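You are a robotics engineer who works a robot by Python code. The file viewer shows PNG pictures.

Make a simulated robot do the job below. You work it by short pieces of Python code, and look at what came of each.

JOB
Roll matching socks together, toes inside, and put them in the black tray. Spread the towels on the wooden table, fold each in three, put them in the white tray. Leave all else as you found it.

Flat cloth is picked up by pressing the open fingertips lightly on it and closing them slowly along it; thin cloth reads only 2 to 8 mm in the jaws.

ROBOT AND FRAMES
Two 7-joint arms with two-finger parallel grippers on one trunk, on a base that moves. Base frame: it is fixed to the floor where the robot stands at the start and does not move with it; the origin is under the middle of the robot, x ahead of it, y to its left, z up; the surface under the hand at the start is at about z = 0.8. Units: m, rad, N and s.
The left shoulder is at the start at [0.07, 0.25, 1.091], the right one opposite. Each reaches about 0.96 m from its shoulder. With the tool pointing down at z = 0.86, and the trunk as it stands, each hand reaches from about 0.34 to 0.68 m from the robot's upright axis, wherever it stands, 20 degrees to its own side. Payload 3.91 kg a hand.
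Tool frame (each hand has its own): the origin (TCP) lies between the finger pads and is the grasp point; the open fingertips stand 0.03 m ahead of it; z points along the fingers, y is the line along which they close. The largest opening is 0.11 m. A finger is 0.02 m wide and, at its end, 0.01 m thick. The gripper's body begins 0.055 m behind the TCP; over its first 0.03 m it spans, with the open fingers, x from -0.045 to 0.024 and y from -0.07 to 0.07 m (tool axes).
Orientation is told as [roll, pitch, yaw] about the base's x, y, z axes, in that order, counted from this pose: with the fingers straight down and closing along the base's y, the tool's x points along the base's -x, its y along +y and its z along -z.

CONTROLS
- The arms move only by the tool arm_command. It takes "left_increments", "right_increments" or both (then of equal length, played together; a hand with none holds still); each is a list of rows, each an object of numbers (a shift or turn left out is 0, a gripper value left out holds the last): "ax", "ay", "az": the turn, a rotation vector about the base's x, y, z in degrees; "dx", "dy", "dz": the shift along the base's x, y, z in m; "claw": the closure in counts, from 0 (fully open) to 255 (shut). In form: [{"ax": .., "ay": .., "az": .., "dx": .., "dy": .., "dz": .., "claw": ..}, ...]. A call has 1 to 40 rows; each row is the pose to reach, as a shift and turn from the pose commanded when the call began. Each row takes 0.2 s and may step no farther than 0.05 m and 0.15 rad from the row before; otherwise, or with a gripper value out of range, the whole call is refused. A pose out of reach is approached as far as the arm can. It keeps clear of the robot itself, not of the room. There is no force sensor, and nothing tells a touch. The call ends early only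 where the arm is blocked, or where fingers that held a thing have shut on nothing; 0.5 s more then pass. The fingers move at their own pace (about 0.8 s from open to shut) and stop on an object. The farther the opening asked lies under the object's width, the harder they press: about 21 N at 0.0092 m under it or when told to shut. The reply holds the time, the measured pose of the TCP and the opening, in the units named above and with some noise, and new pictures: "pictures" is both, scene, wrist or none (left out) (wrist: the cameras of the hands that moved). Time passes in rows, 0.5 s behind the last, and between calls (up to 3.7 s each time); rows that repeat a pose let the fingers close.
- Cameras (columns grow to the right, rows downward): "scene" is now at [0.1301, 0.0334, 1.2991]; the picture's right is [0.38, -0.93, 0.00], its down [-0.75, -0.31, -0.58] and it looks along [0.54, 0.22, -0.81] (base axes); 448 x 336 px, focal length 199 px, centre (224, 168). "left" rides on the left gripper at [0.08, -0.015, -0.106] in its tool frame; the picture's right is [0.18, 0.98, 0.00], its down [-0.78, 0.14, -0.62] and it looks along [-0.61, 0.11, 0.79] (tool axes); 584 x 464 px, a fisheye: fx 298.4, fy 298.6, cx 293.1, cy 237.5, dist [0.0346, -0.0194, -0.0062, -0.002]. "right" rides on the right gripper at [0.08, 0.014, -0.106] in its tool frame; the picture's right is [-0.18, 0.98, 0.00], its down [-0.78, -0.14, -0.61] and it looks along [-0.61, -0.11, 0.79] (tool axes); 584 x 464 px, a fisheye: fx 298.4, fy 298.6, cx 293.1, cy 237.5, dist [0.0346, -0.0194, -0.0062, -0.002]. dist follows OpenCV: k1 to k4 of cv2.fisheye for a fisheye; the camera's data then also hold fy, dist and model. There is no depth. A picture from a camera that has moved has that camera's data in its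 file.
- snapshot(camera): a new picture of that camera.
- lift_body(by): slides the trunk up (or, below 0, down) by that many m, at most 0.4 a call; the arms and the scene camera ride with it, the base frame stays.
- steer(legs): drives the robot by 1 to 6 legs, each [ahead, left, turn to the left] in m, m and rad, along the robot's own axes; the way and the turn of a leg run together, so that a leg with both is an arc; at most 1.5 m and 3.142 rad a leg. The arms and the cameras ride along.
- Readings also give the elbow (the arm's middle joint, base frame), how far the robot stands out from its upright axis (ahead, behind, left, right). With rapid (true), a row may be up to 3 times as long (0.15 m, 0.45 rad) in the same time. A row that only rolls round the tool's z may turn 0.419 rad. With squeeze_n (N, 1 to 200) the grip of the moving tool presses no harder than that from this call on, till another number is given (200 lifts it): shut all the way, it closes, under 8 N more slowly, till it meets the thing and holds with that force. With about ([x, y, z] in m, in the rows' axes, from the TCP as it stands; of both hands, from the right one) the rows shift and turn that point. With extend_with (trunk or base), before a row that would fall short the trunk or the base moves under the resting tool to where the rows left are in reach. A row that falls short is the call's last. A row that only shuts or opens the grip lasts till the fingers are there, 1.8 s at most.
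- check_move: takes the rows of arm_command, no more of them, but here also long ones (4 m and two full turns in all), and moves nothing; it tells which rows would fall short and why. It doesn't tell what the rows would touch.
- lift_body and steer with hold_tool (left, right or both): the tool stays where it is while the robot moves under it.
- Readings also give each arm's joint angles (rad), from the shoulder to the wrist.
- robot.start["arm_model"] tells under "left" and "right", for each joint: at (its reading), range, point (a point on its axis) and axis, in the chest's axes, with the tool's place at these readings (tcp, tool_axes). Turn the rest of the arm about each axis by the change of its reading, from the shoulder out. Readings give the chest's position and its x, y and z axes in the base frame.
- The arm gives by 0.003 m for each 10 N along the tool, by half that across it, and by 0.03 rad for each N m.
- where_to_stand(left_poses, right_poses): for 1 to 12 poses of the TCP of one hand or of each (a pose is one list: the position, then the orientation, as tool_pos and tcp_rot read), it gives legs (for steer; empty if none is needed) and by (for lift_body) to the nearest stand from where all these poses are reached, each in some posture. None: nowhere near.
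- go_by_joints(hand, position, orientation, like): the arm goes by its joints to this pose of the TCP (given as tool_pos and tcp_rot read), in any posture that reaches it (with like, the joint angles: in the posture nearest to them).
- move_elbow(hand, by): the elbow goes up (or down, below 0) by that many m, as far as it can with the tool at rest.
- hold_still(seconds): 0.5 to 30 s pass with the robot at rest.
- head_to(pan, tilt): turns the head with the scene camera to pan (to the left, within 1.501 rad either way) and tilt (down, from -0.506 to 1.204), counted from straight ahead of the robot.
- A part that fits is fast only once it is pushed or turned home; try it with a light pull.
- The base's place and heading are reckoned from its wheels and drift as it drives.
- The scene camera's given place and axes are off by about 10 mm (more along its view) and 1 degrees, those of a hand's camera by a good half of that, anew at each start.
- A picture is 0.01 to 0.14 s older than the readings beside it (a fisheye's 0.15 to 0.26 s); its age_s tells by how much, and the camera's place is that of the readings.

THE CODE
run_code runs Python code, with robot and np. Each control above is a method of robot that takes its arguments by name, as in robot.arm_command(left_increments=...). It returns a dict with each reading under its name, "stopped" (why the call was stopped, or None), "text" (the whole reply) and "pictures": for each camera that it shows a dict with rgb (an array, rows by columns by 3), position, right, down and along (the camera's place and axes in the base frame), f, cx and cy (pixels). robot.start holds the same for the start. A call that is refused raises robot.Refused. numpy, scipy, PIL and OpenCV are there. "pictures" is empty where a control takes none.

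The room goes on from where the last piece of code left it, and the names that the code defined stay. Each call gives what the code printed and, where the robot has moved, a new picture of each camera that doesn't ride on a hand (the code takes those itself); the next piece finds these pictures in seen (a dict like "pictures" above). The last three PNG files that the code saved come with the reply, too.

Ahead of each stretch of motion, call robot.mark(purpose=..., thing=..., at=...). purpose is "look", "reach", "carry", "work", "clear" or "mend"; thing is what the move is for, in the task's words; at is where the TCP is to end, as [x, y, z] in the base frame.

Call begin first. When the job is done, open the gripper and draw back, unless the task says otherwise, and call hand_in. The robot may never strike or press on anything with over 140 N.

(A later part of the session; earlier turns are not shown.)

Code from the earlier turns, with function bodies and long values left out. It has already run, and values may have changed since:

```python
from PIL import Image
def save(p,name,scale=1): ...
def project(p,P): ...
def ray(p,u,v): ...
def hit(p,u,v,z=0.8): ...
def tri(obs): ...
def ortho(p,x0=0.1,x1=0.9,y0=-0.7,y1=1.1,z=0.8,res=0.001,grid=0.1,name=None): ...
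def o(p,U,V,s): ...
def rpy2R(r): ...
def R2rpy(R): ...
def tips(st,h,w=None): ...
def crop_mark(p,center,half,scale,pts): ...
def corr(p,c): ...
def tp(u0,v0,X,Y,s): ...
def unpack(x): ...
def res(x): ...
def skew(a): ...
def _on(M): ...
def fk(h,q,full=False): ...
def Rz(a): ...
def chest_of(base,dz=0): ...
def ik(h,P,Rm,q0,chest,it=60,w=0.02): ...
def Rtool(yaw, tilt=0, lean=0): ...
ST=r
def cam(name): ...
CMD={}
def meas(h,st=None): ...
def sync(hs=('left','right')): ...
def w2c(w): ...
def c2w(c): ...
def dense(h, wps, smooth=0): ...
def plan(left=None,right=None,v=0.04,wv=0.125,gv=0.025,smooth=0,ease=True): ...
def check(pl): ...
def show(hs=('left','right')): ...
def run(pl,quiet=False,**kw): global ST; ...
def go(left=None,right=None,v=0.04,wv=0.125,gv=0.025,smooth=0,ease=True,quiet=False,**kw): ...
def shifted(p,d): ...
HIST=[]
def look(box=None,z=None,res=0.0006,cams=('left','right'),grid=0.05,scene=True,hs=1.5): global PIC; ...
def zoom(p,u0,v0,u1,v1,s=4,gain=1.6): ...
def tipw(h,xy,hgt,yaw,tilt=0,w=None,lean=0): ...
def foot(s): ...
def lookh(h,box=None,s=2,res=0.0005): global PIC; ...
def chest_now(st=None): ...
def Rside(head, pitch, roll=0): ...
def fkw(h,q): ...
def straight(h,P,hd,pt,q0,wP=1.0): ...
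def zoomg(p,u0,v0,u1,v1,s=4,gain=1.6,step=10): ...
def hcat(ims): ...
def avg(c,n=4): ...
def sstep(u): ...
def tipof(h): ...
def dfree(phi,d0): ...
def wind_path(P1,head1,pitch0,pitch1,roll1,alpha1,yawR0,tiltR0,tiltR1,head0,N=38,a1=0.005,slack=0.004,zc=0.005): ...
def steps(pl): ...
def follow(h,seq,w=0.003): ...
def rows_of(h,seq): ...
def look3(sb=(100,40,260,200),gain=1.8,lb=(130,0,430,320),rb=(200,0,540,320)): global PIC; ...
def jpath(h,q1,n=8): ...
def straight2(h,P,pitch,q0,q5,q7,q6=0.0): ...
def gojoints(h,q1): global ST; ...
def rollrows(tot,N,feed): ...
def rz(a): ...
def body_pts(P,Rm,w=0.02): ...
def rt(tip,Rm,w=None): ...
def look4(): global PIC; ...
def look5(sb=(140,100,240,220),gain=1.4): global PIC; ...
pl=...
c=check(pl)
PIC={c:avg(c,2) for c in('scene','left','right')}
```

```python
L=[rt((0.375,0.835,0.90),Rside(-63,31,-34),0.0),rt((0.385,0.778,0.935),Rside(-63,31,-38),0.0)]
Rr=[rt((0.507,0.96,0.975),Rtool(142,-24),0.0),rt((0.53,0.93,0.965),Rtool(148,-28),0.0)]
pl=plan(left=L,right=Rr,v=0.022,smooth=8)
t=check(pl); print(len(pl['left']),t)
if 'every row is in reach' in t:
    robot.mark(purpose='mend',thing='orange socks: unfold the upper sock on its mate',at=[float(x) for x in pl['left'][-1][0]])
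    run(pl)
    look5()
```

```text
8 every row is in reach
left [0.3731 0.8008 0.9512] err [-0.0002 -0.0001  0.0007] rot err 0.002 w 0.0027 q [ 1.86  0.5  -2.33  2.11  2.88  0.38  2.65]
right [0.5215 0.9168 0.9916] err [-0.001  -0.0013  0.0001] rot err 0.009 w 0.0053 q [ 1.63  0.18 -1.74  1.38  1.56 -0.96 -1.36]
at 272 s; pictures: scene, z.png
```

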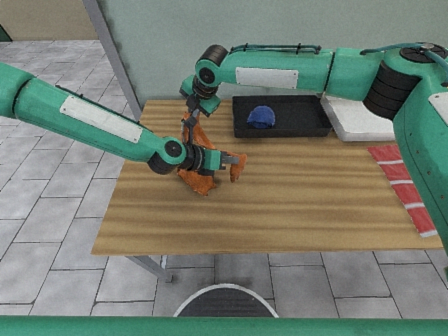

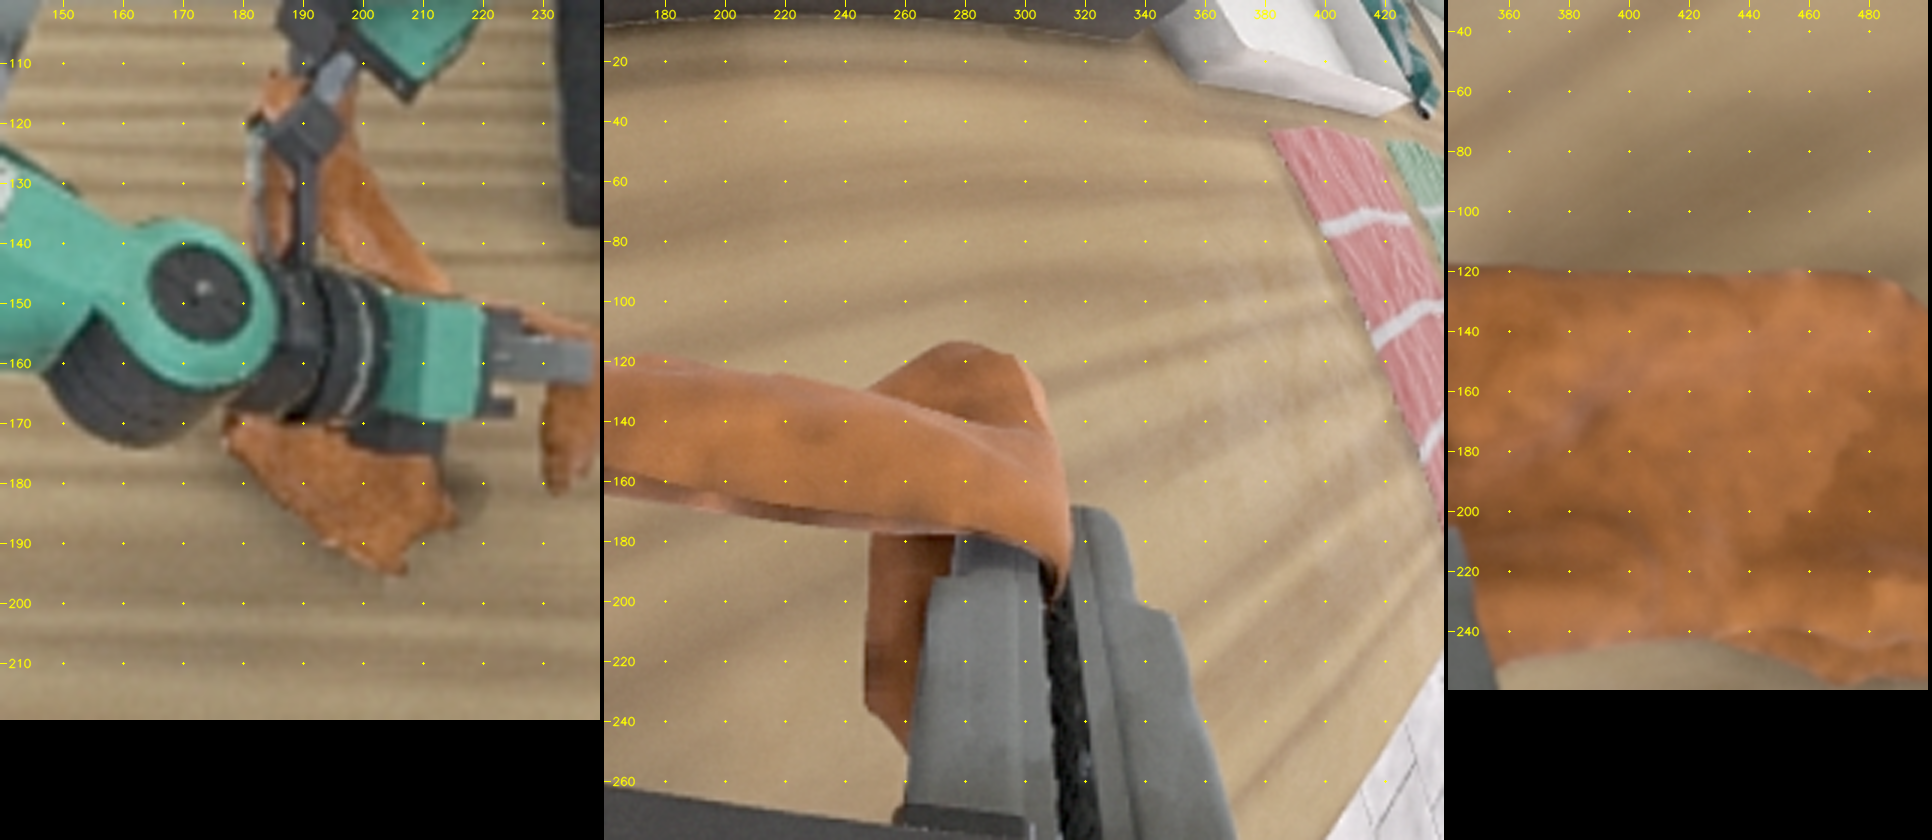

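```python
Image.fromarray(hcat([zoomg(PIC['left'],0,0,420,420,2,1.4,40),zoomg(PIC['right'],200,20,584,420,2,1.4,40)])).save('h.png')
Image.fromarray(zoomg(PIC['scene'],150,80,270,210,8,1.4,10)).save('s.png')
```

```text
at 272 s; pictures: h.png, s.png
```

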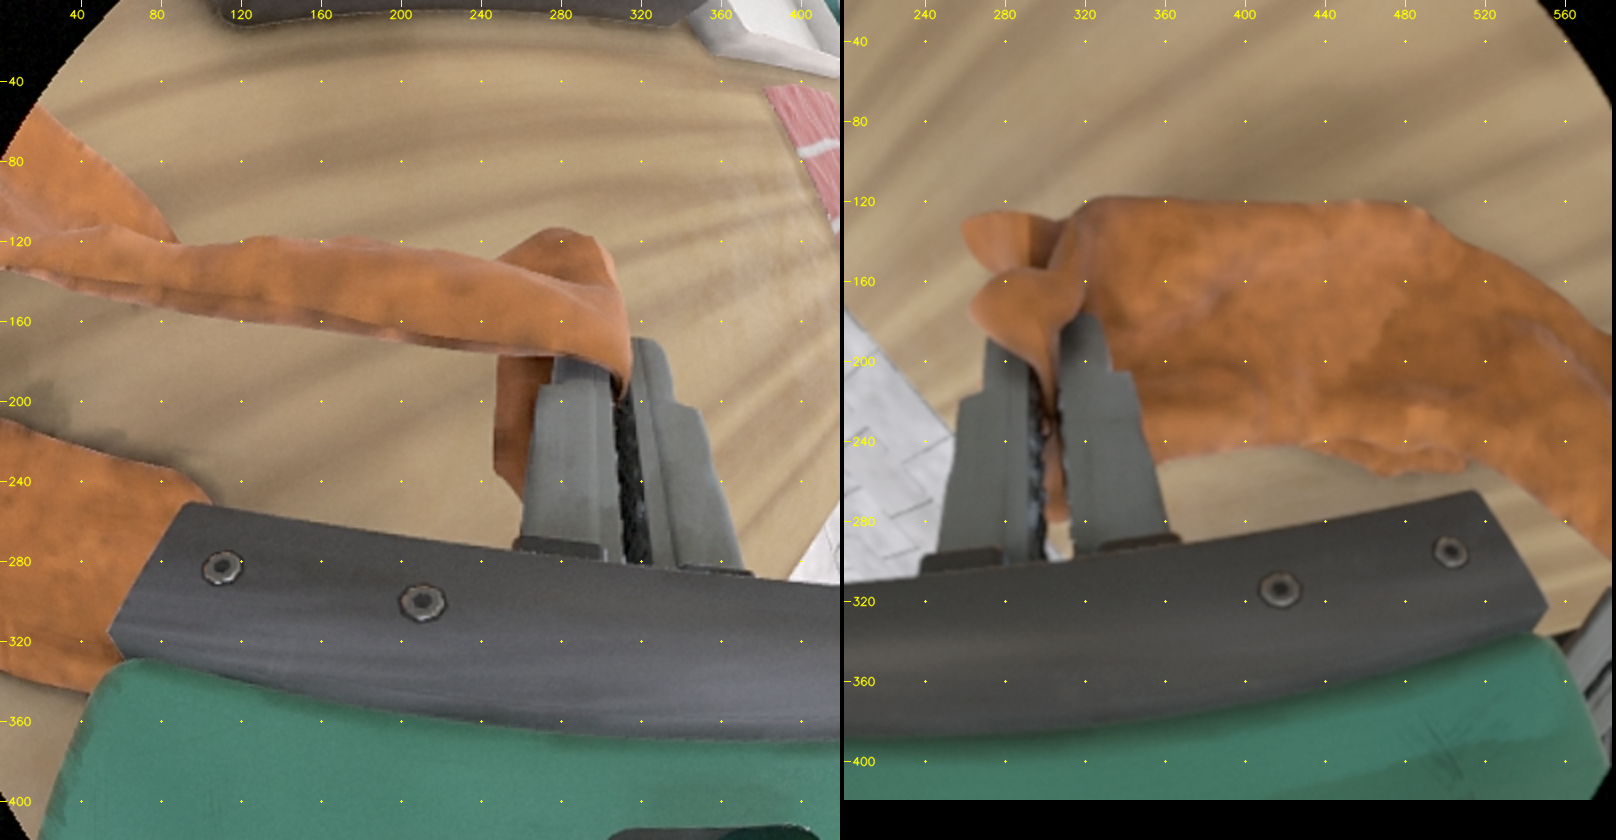

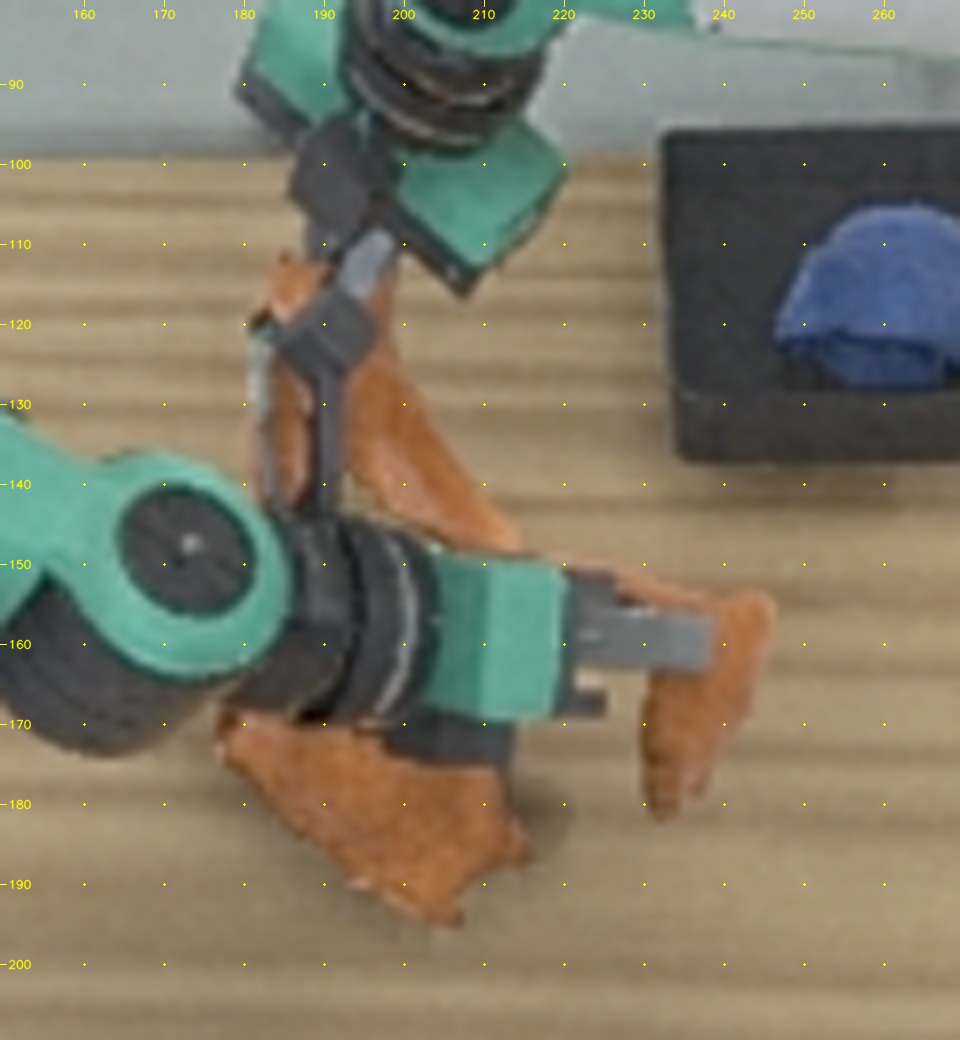

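```python
S,Lc,Rc=PIC['scene'],PIC['left'],PIC['right']
for n,(u,v) in dict(toe_in=(207,195),toe_out=(215.5,186.5),in_mid=(193,189.5),in_end=(177,172),out_mid=(213,177)).items():
    print('B',n,hit(S,u,v,0.804).round(3))
for n,(u,v) in dict(a=(0,210),b=(45,225),c=(88,234),d=(105,250),e=(0,333),f=(42,345)).items():
    print('B left cam',n,hit(Lc,u,v,0.804).round(3))
print('A toe',tri([(S,232,182),(Lc,247,235)]))
print('A toe2',tri([(S,237.5,178.5),(Lc,248,177)]))
print('A shoulder',tri([(S,246,156),(Lc,295,118)]))
print(project(S,np.array([tipof('left')])),project(Rc,np.array([tipof('left')])))
```

```text
B toe_in [0.329 0.874 0.804]
B toe_out [0.363 0.846 0.804]
B in_mid [0.35  0.923 0.804]
B in_end [0.424 0.99  0.804]
B out_mid [0.403 0.857 0.804]
B left cam a [0.47  0.919 0.804]
B left cam b [0.443 0.889 0.804]
B left cam c [0.421 0.862 0.804]
B left cam d [0.405 0.856 0.804]
B left cam e [0.395 0.961 0.804]
B left cam f [0.371 0.935 0.804]
A toe (array([0.3591, 0.7814, 0.8545]), [0.012432849562312998, 0.012432849562312944])
A toe2 (array([0.3891, 0.759 , 0.8462]), [0.021138964344661757, 0.021138964344661816])
A shoulder (array([0.4165, 0.7443, 0.9143]), [0.006900995612295801, 0.006900995612296067])
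[[236.8327 157.3417]] [[621.8185 282.1163]]
at 272 s; pictures: none, as the robot has not moved
```

```python
L=[rt((0.368,0.81,0.925),Rside(-60,31,-32),0.0),rt((0.350,0.856,0.895),Rside(-56,31,-28),0.0)]
Rr=[rt((0.495,0.91,1.0),Rtool(145,-29),0.0),rt((0.462,0.892,1.02),Rtool(142,-30),0.0)]
pl=plan(left=L,right=Rr,v=0.018,smooth=8)
t=check(pl); print(len(pl['left']),t)
def look6(sb=(150,70,260,210),lb=(100,0,460,340),rb=(200,40,584,400),gain=1.4):
    global PIC
    PIC={c:avg(c,2) for c in('scene','left','right')}; HIST.append((ST,PIC))
    Image.fromarray(hcat([zoomg(PIC['scene'],*sb,8,gain,10)])).save('s.png')
    Image.fromarray(hcat([zoomg(PIC['left'],*lb,2,gain,40),zoomg(PIC['right'],*rb,2,gain,40)])).save('h.png')
if 'every row is in reach' in t:
    robot.mark(purpose='carry',thing='orange sock: toe onto the toe of its mate',at=[float(x) for x in pl['left'][-1][0]])
    run(pl)
    look6()
```

```text
8 every row is in reach
left [0.3352 0.8768 0.9108] err [-0.0004 -0.0005  0.0003] rot err 0.009 w 0.0027 q [ 1.81  0.66 -2.46  2.24  2.71  0.54  2.52]
right [0.4518 0.8791 1.0467] err [-0.001  -0.0011  0.0007] rot err 0.009 w 0.0053 q [ 1.76  0.33 -1.74  1.73  1.46 -0.98 -1.01]
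at 274 s; pictures: scene, s.png, h.png
```

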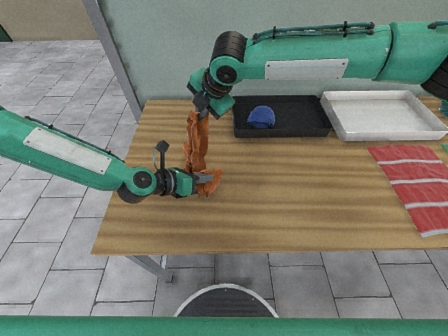

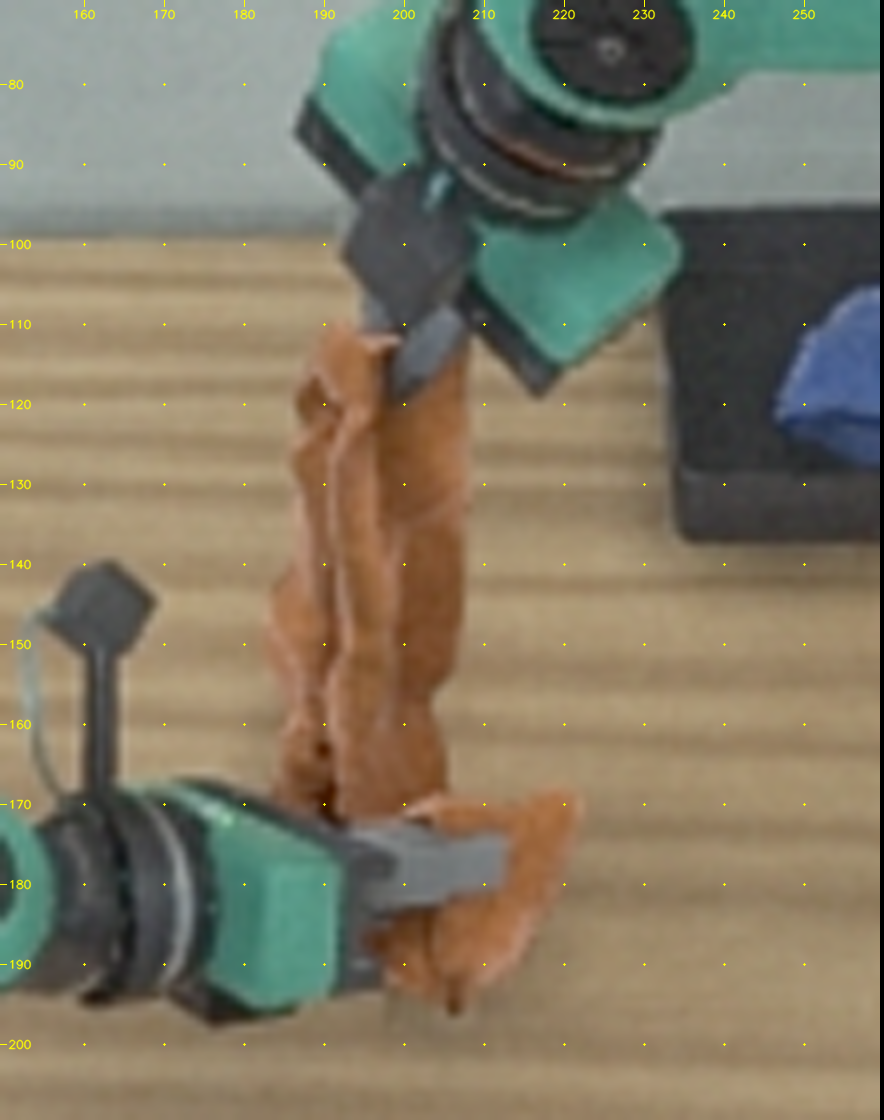

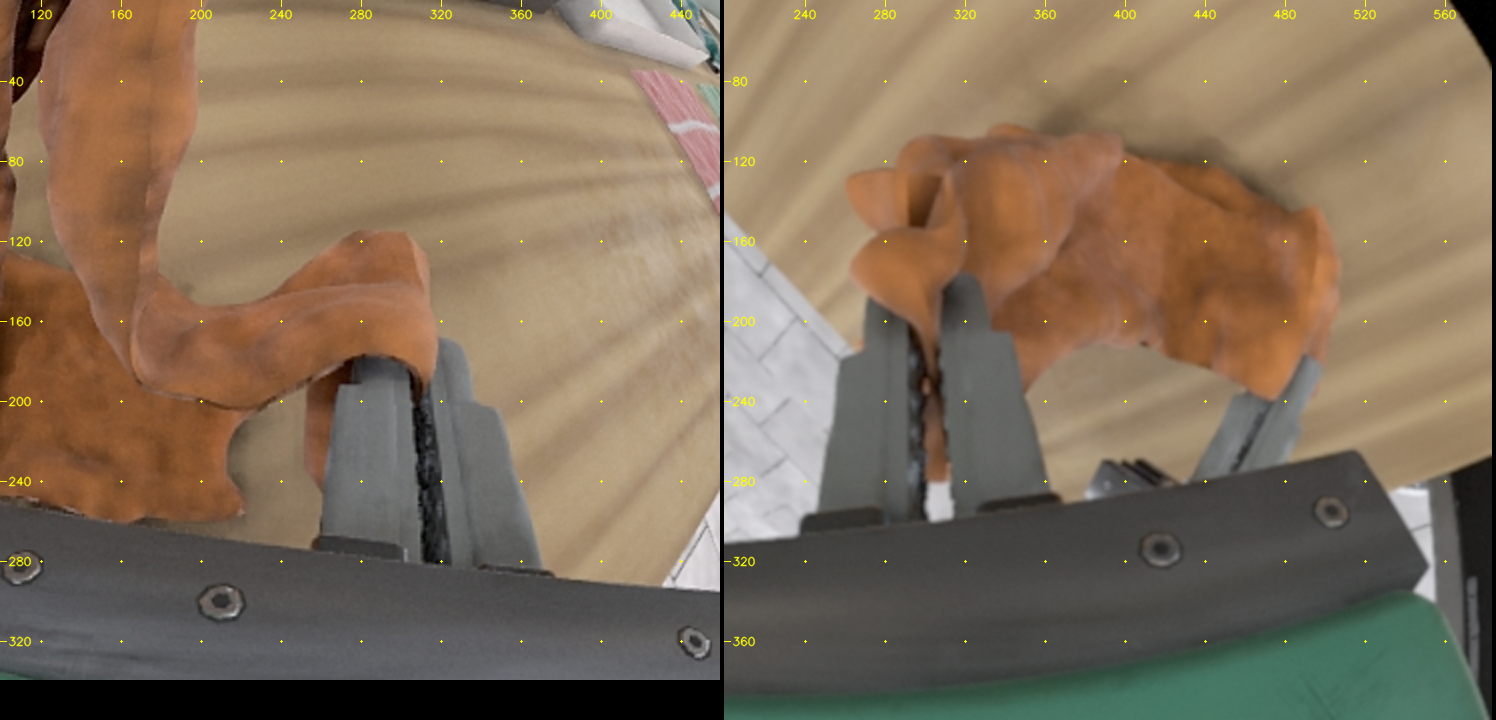

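```python
S,Lc,Rc=PIC['scene'],PIC['left'],PIC['right']
for n,(u,v) in dict(toe_in=(221,256),toe_mid=(213,228),toe_out=(226,205),in1=(165,260),in2=(110,250),out1=(105,127),out2=(135,135)).items():
    print('B left cam',n,hit(Lc,u,v,0.804).round(3))
for n,(u,v) in dict(a=(400,115),b=(440,123),c=(475,143)).items():
    print('B right cam',n,hit(Rc,u,v,0.804).round(3))
print('scene',hit(S,206.5,196,0.804).round(3))
print('A shoulder',tri([(S,221,169),(Lc,300,116),(Rc,495,145)]))
print('A toe',tri([(S,206.5,196),(Lc,258,243)]))
print('A toe',tri([(S,204,191),(Lc,253,230)]))
print('A ankle in',tri([(Rc,410,212),(Lc,168,190)]))
Image.fromarray(hcat([zoomg(PIC['scene'],185,160,230,205,16,1.6,5),zoomg(PIC['left'],180,100,340,280,4,1.6,20)])).save('s.png')
```

```text
B left cam toe_in [0.337 0.875 0.804]
B left cam toe_mid [0.358 0.87  0.804]
B left cam toe_out [0.369 0.852 0.804]
B left cam in1 [0.354 0.912 0.804]
B left cam in2 [0.377 0.942 0.804]
B left cam out1 [0.462 0.91  0.804]
B left cam out2 [0.447 0.892 0.804]
B right cam a [0.442 0.9   0.804]
B right cam b [0.41  0.868 0.804]
B right cam c [0.372 0.848 0.804]
scene [0.325 0.875 0.804]
A shoulder (array([0.3861, 0.8222, 0.881 ]), [0.006160367869870078, 0.00454808130943774, 0.0027701643705630987])
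A toe (array([0.3241, 0.8652, 0.8255]), [0.01253182030555897, 0.012531820305558817])
A toe (array([0.333 , 0.873 , 0.8427]), [0.012487008770594537, 0.012487008770594388])
A ankle in (array([0.3725, 0.9169, 0.8936]), [0.0010626685589331236, 0.0010626685589332232])
at 274 s; pictures: s.png
```

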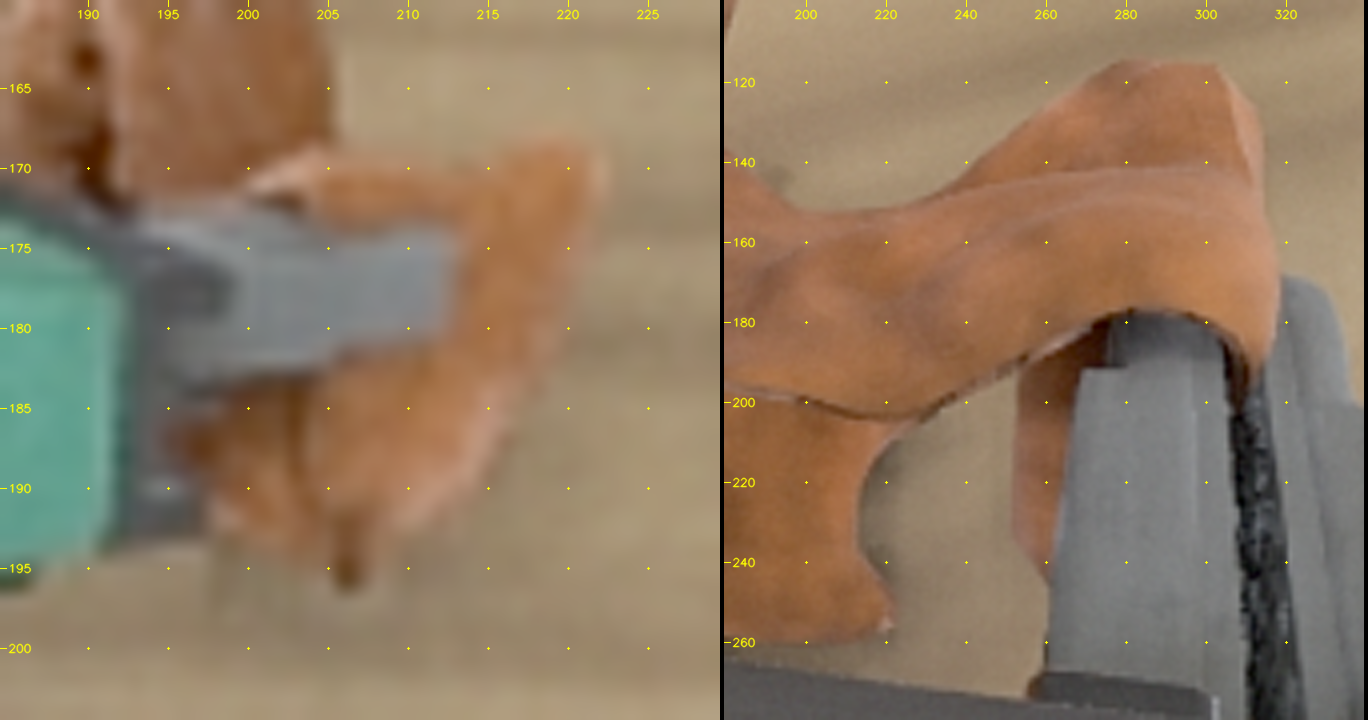

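```python
L=[rt((0.359,0.860,0.872),Rside(-55,31,-27),0.0),rt((0.368,0.882,0.847),Rside(-54,31,-24),0.0),rt((0.379,0.904,0.831),Rside(-53,31,-20),0.0)]
pl=plan(left=L,v=0.016,smooth=6)
print(min(v[2] for v in body_pts(*pl['left'][-1][:2]).values()))
t=check(pl); print(len(pl['left']),t)
if 'every row is in reach' in t:
    robot.mark(purpose='carry',thing='orange sock: toe onto the toe of its mate',at=[float(x) for x in pl['left'][-1][0]])
    run(pl)
    look6()
```

```text
0.8170818924667081
7 every row is in reach
left [0.3638 0.9245 0.8469] err [ 0.0003 -0.      0.0004] rot err 0.006 w 0.0027 q [ 1.61  0.79 -2.39  2.1   2.55  0.45  2.38]
at 277 s; pictures: scene, s.png, h.png
```

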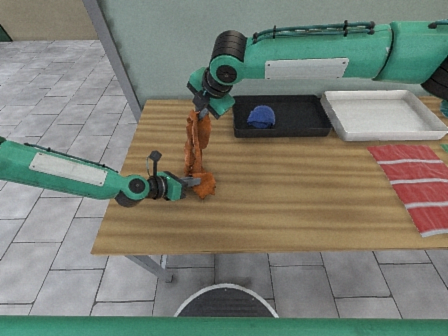

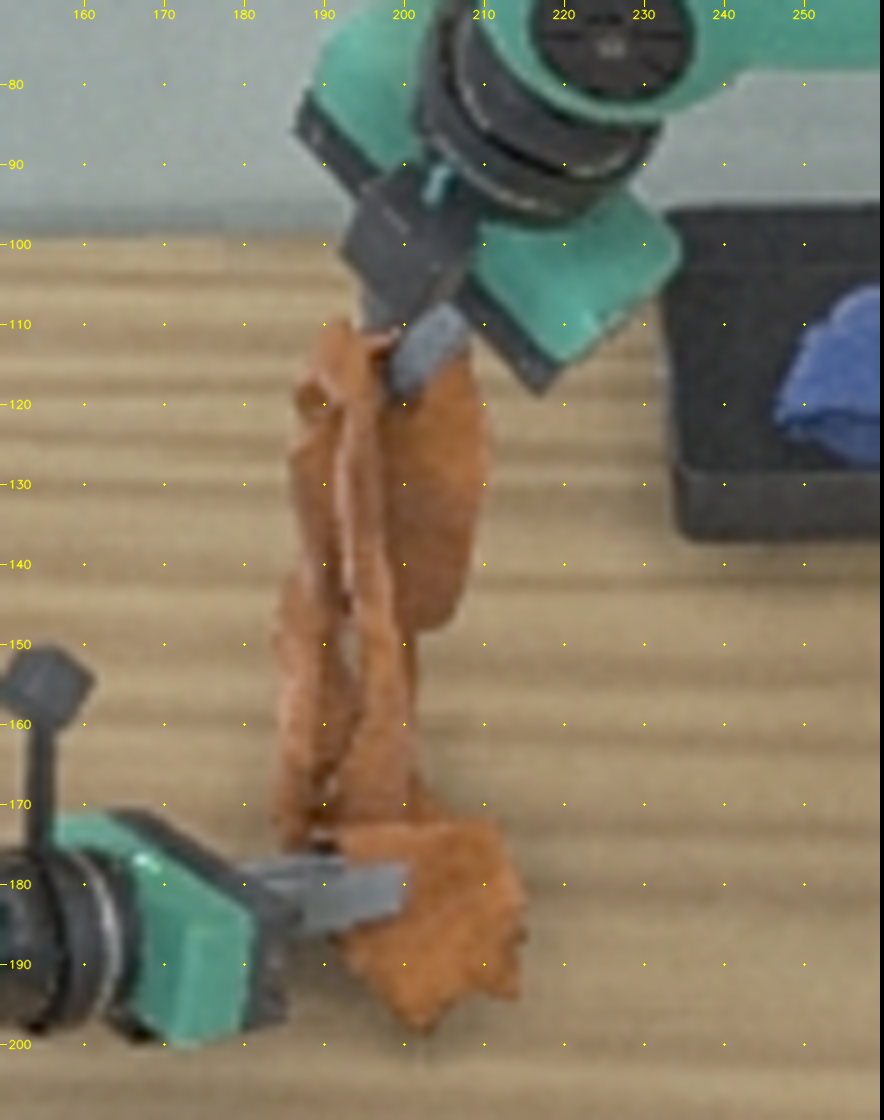

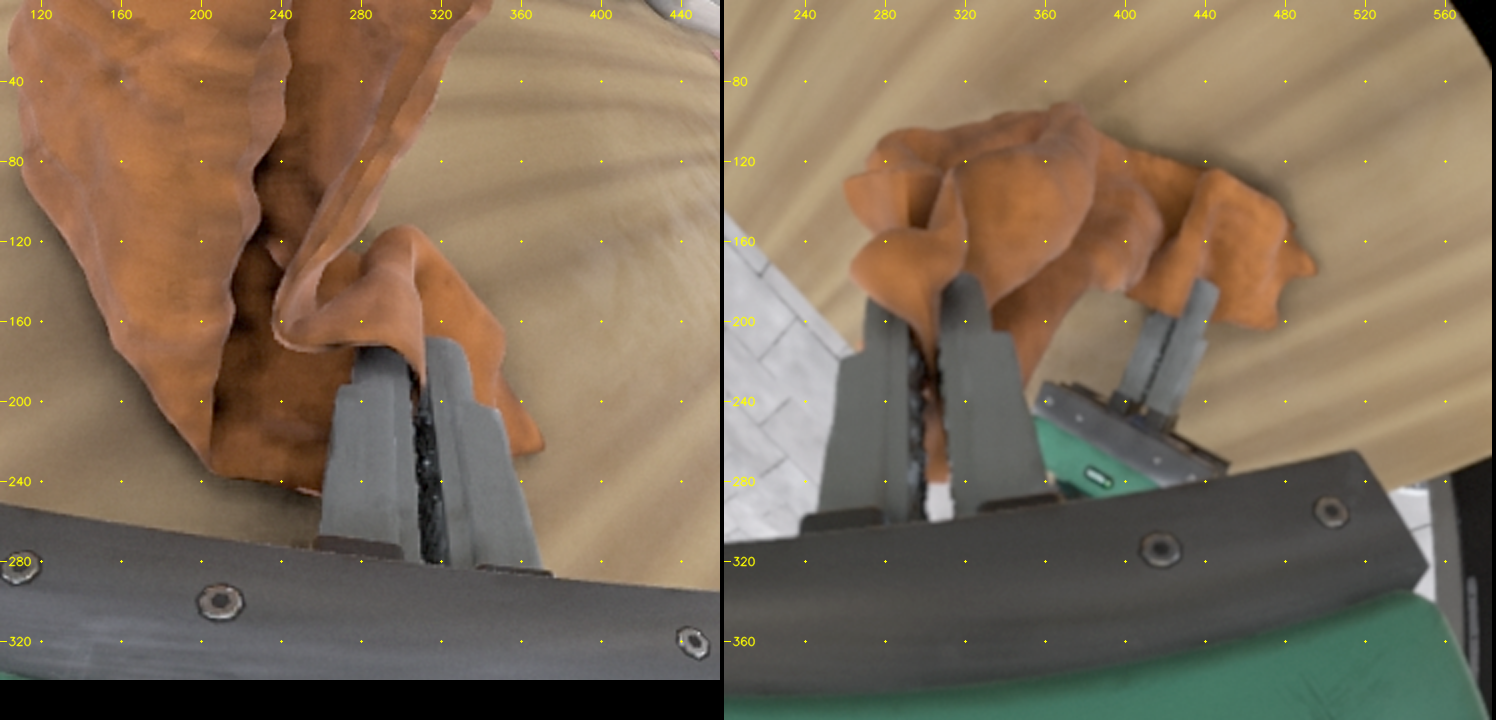

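```python
R_l=CMD['left'][1]; t0=tipof('left'); back=np.array([np.cos(np.radians(127)),np.sin(np.radians(127)),0])
L=[rt(t0,R_l,0.0),rt(t0+[0,0,0.001],Rside(-53,31,-16),0.022),rt(t0+back*0.03+[0,0,0.002],Rside(-53,30,-8),0.03),rt(t0+back*0.058+[0,0,-0.004],Rside(-53,28,0),0.05)]
Rr=[rt((0.449,0.881,1.04),Rtool(141,-30),0.0),rt((0.445,0.877,1.045),Rtool(141,-30),0.0),rt((0.44,0.872,1.05),Rtool(140,-30),0.0),rt((0.432,0.865,1.062),Rtool(139,-30),0.0)]
pl=plan(left=L,right=Rr,v=0.016,gv=0.012,smooth=4)
t=check(pl); print(len(pl['left']),t)
if 'every row is in reach' in t:
    robot.mark(purpose='reach',thing='orange socks: both toes',at=[float(x) for x in pl['left'][-1][0]])
    run(pl)
    look6()
```

```text
9 every row is in reach
left [0.3272 0.9715 0.8407] err [-0.001   0.     -0.0004] rot err 0.006 w 0.0504 q [ 1.47  1.02 -2.3   2.15  2.32  0.37  2.04]
right [0.4209 0.8526 1.0882] err [-0.0013 -0.0011  0.0002] rot err 0.010 w 0.0053 q [ 1.85  0.41 -1.72  1.86  1.49 -1.03 -0.91]
at 280 s; pictures: scene, s.png, h.png
```

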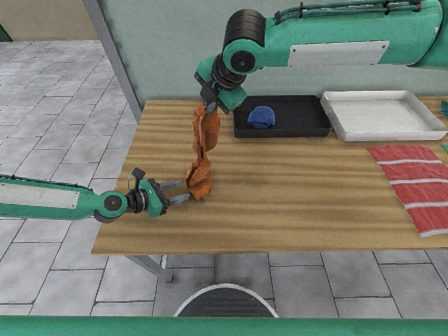

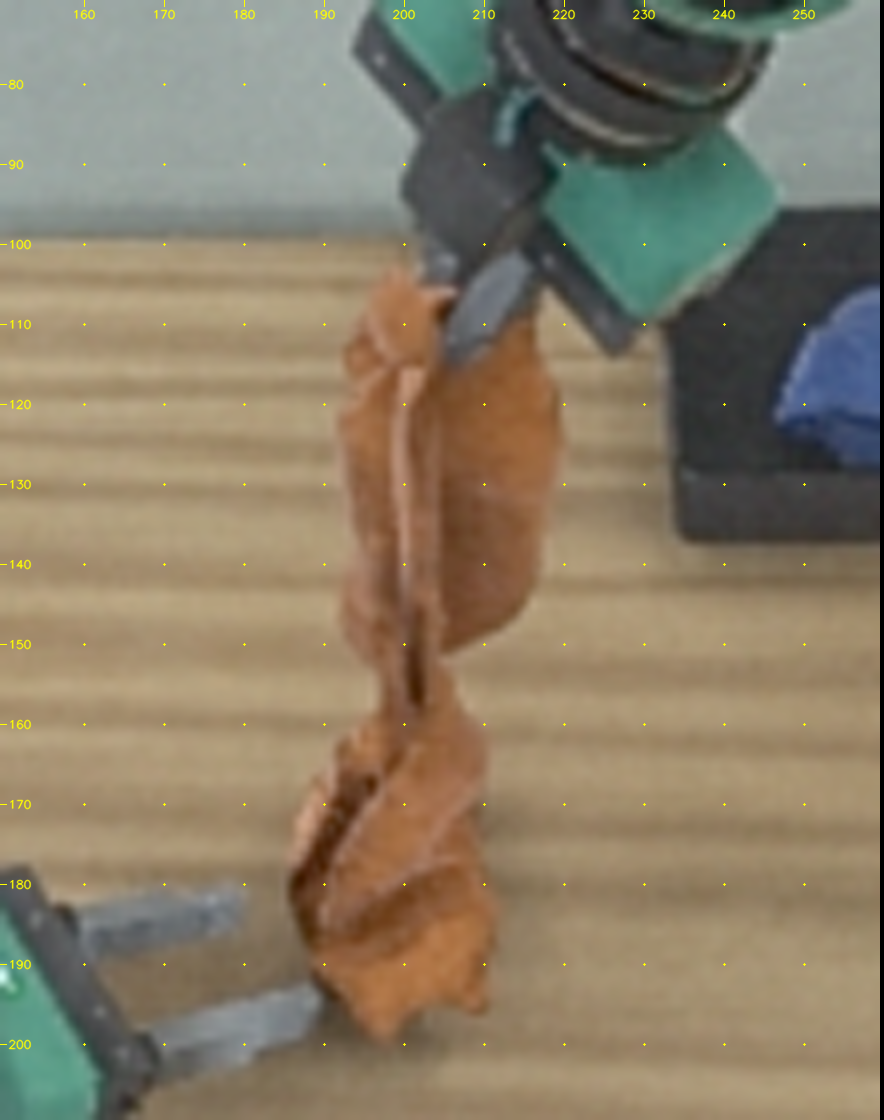

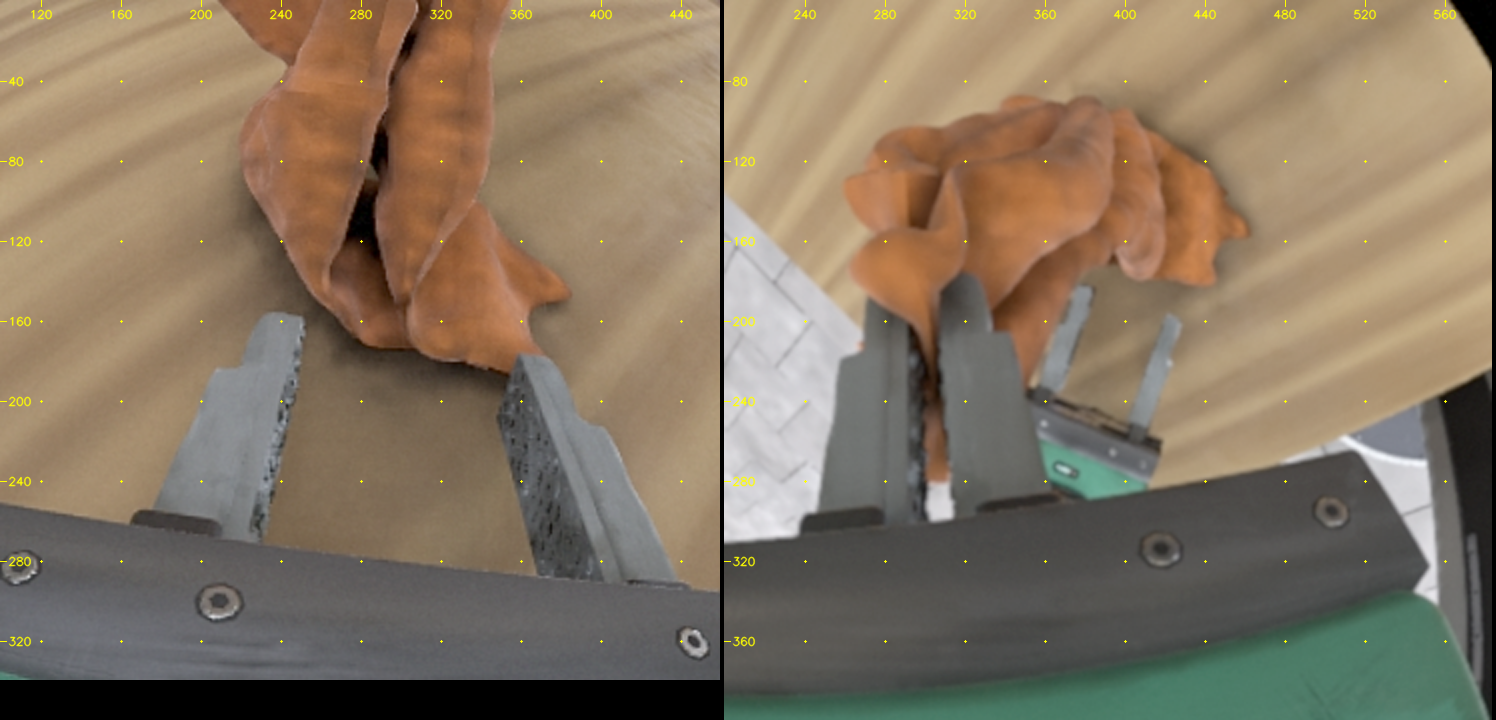

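```python
S,Lc,Rc=PIC['scene'],PIC['left'],PIC['right']
print('A fold',tri([(S,190,185),(Lc,303,150),(Rc,405,178)]))
print('B bend',tri([(S,186,179),(Lc,263,135)]))
print('A toe in',tri([(S,198,199.5),(Rc,444,181)]),hit(S,198,199.5,0.808))
print('A toe out',tri([(S,210,196),(Rc,462,156),(Lc,385,147)]))
print('A outer fold',tri([(S,210,177),(Lc,337,100),(Rc,402,95)]))
print('A inner up',tri([(S,200,162),(Lc,293,50)]))
for u,v in((220,70),(225,95),(240,120)): print('B far',[hit(Lc,u,v,z).round(3) for z in(0.81,0.83,0.85,0.87)])
def overlay(h_poses,name='o.png',boxes=None,gain=1.4):
    # draw the finger outlines of planned poses in the pictures
    import cv2
    ims=[]
    for c,(b,s) in boxes.items():
        im=np.ascontiguousarray(zoom(PIC[c],*b,s,gain))
        for k,(P,Rm,w) in enumerate(h_poses):
            col=[(255,255,0),(0,255,255),(255,0,255)][k%3]
            for sy in(-1,1):
                pts=np.array([P+Rm@np.array([x,sy*w/2,z]) for x,z in((-0.01,-0.05),(-0.01,0.03),(0.01,0.03),(0.01,-0.05))])
                uv=project(PIC[c],pts); q=((uv-np.array(b[:2])+0.5)*s).astype(np.int32)
                cv2.polylines(im,[q],False,col,1)
        ims.append(im)
    Image.fromarray(hcat(ims)).save(name)
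Rm=Rside(-55,28,0)
overlay([(np.array([0.362,0.897,0.838]),Rm,0.06)],boxes={'scene':((170,130,230,210),8),'left':((180,0,420,240),3),'right':((320,60,480,240),3)})
```

```text
A fold (array([0.3507, 0.932 , 0.8305]), [0.0018345440416553587, 0.006476227519906799, 0.006138214742423179])
B bend (array([0.3745, 0.9461, 0.8328]), [0.0007527381223845906, 0.000752738122384484])
A toe in (array([0.3074, 0.9   , 0.8107]), [0.0018163789443544172, 0.0018163789443545405]) [0.3095 0.9022 0.808 ]
A toe out (array([0.326 , 0.8626, 0.803 ]), [0.0013251045411288899, 0.006005620590267512, 0.005795561682553572])
A outer fold (array([0.4034, 0.8647, 0.8045]), [0.003573282051778987, 0.0226834815945493, 0.022753506668348532])
A inner up (array([0.4109, 0.8978, 0.8599]), [0.011764526524550914, 0.011764526524550872])
B far [array([0.46 , 0.904, 0.81 ]), array([0.437, 0.922, 0.83 ]), array([0.415, 0.94 , 0.85 ]), array([0.393, 0.959, 0.87 ])]
B far [array([0.434, 0.921, 0.81 ]), array([0.415, 0.937, 0.83 ]), array([0.397, 0.952, 0.85 ]), array([0.378, 0.968, 0.87 ])]
B far [array([0.408, 0.931, 0.81 ]), array([0.393, 0.945, 0.83 ]), array([0.379, 0.959, 0.85 ]), array([0.364, 0.974, 0.87 ])]
at 280 s; pictures: o.png
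```

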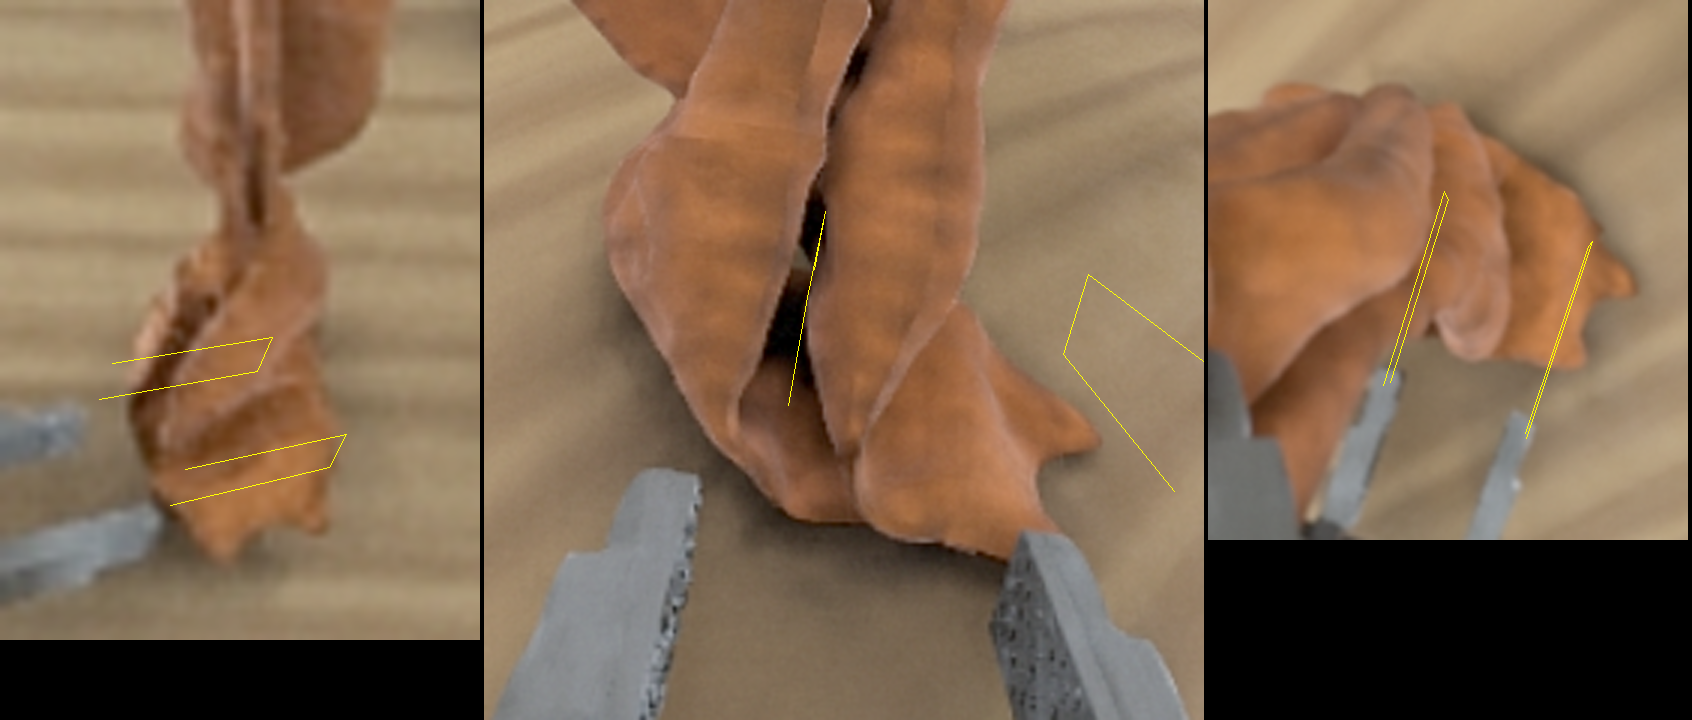

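```python
fv=np.array([np.cos(np.radians(35)),np.sin(np.radians(35)),0]); gvv=np.array([np.cos(np.radians(-55)),np.sin(np.radians(-55)),0])
def FG(f,g,z): return f*fv+g*gvv+np.array([0,0,z])
Rm=Rside(-55,28,0)
L=[(FG(0.847,-0.592,0.855),Rm,0.085),(FG(0.853,-0.518,0.856),Rm,0.092)]
pl=plan(left=L,v=0.022,gv=0.018,smooth=4)
overlay([L[-1]],boxes={'scene':((170,130,230,210),8),'left':((120,0,420,240),3),'right':((300,60,480,240),3)})
t=check(pl); print(len(pl['left']),t)
if 'every row is in reach' in t:
    robot.mark(purpose='reach',thing='orange socks: both toes',at=[float(x) for x in pl['left'][-1][0]])
    run(pl)
    look6()
```

```text
7 every row is in reach
left [0.4013 0.9136 0.8566] err [-0.0003  0.      0.0006] rot err 0.006 w 0.0918 q [ 1.53  0.8  -2.24  1.99  2.47  0.33  2.07]
at 282 s; pictures: scene, o.png, s.png, h.png
```

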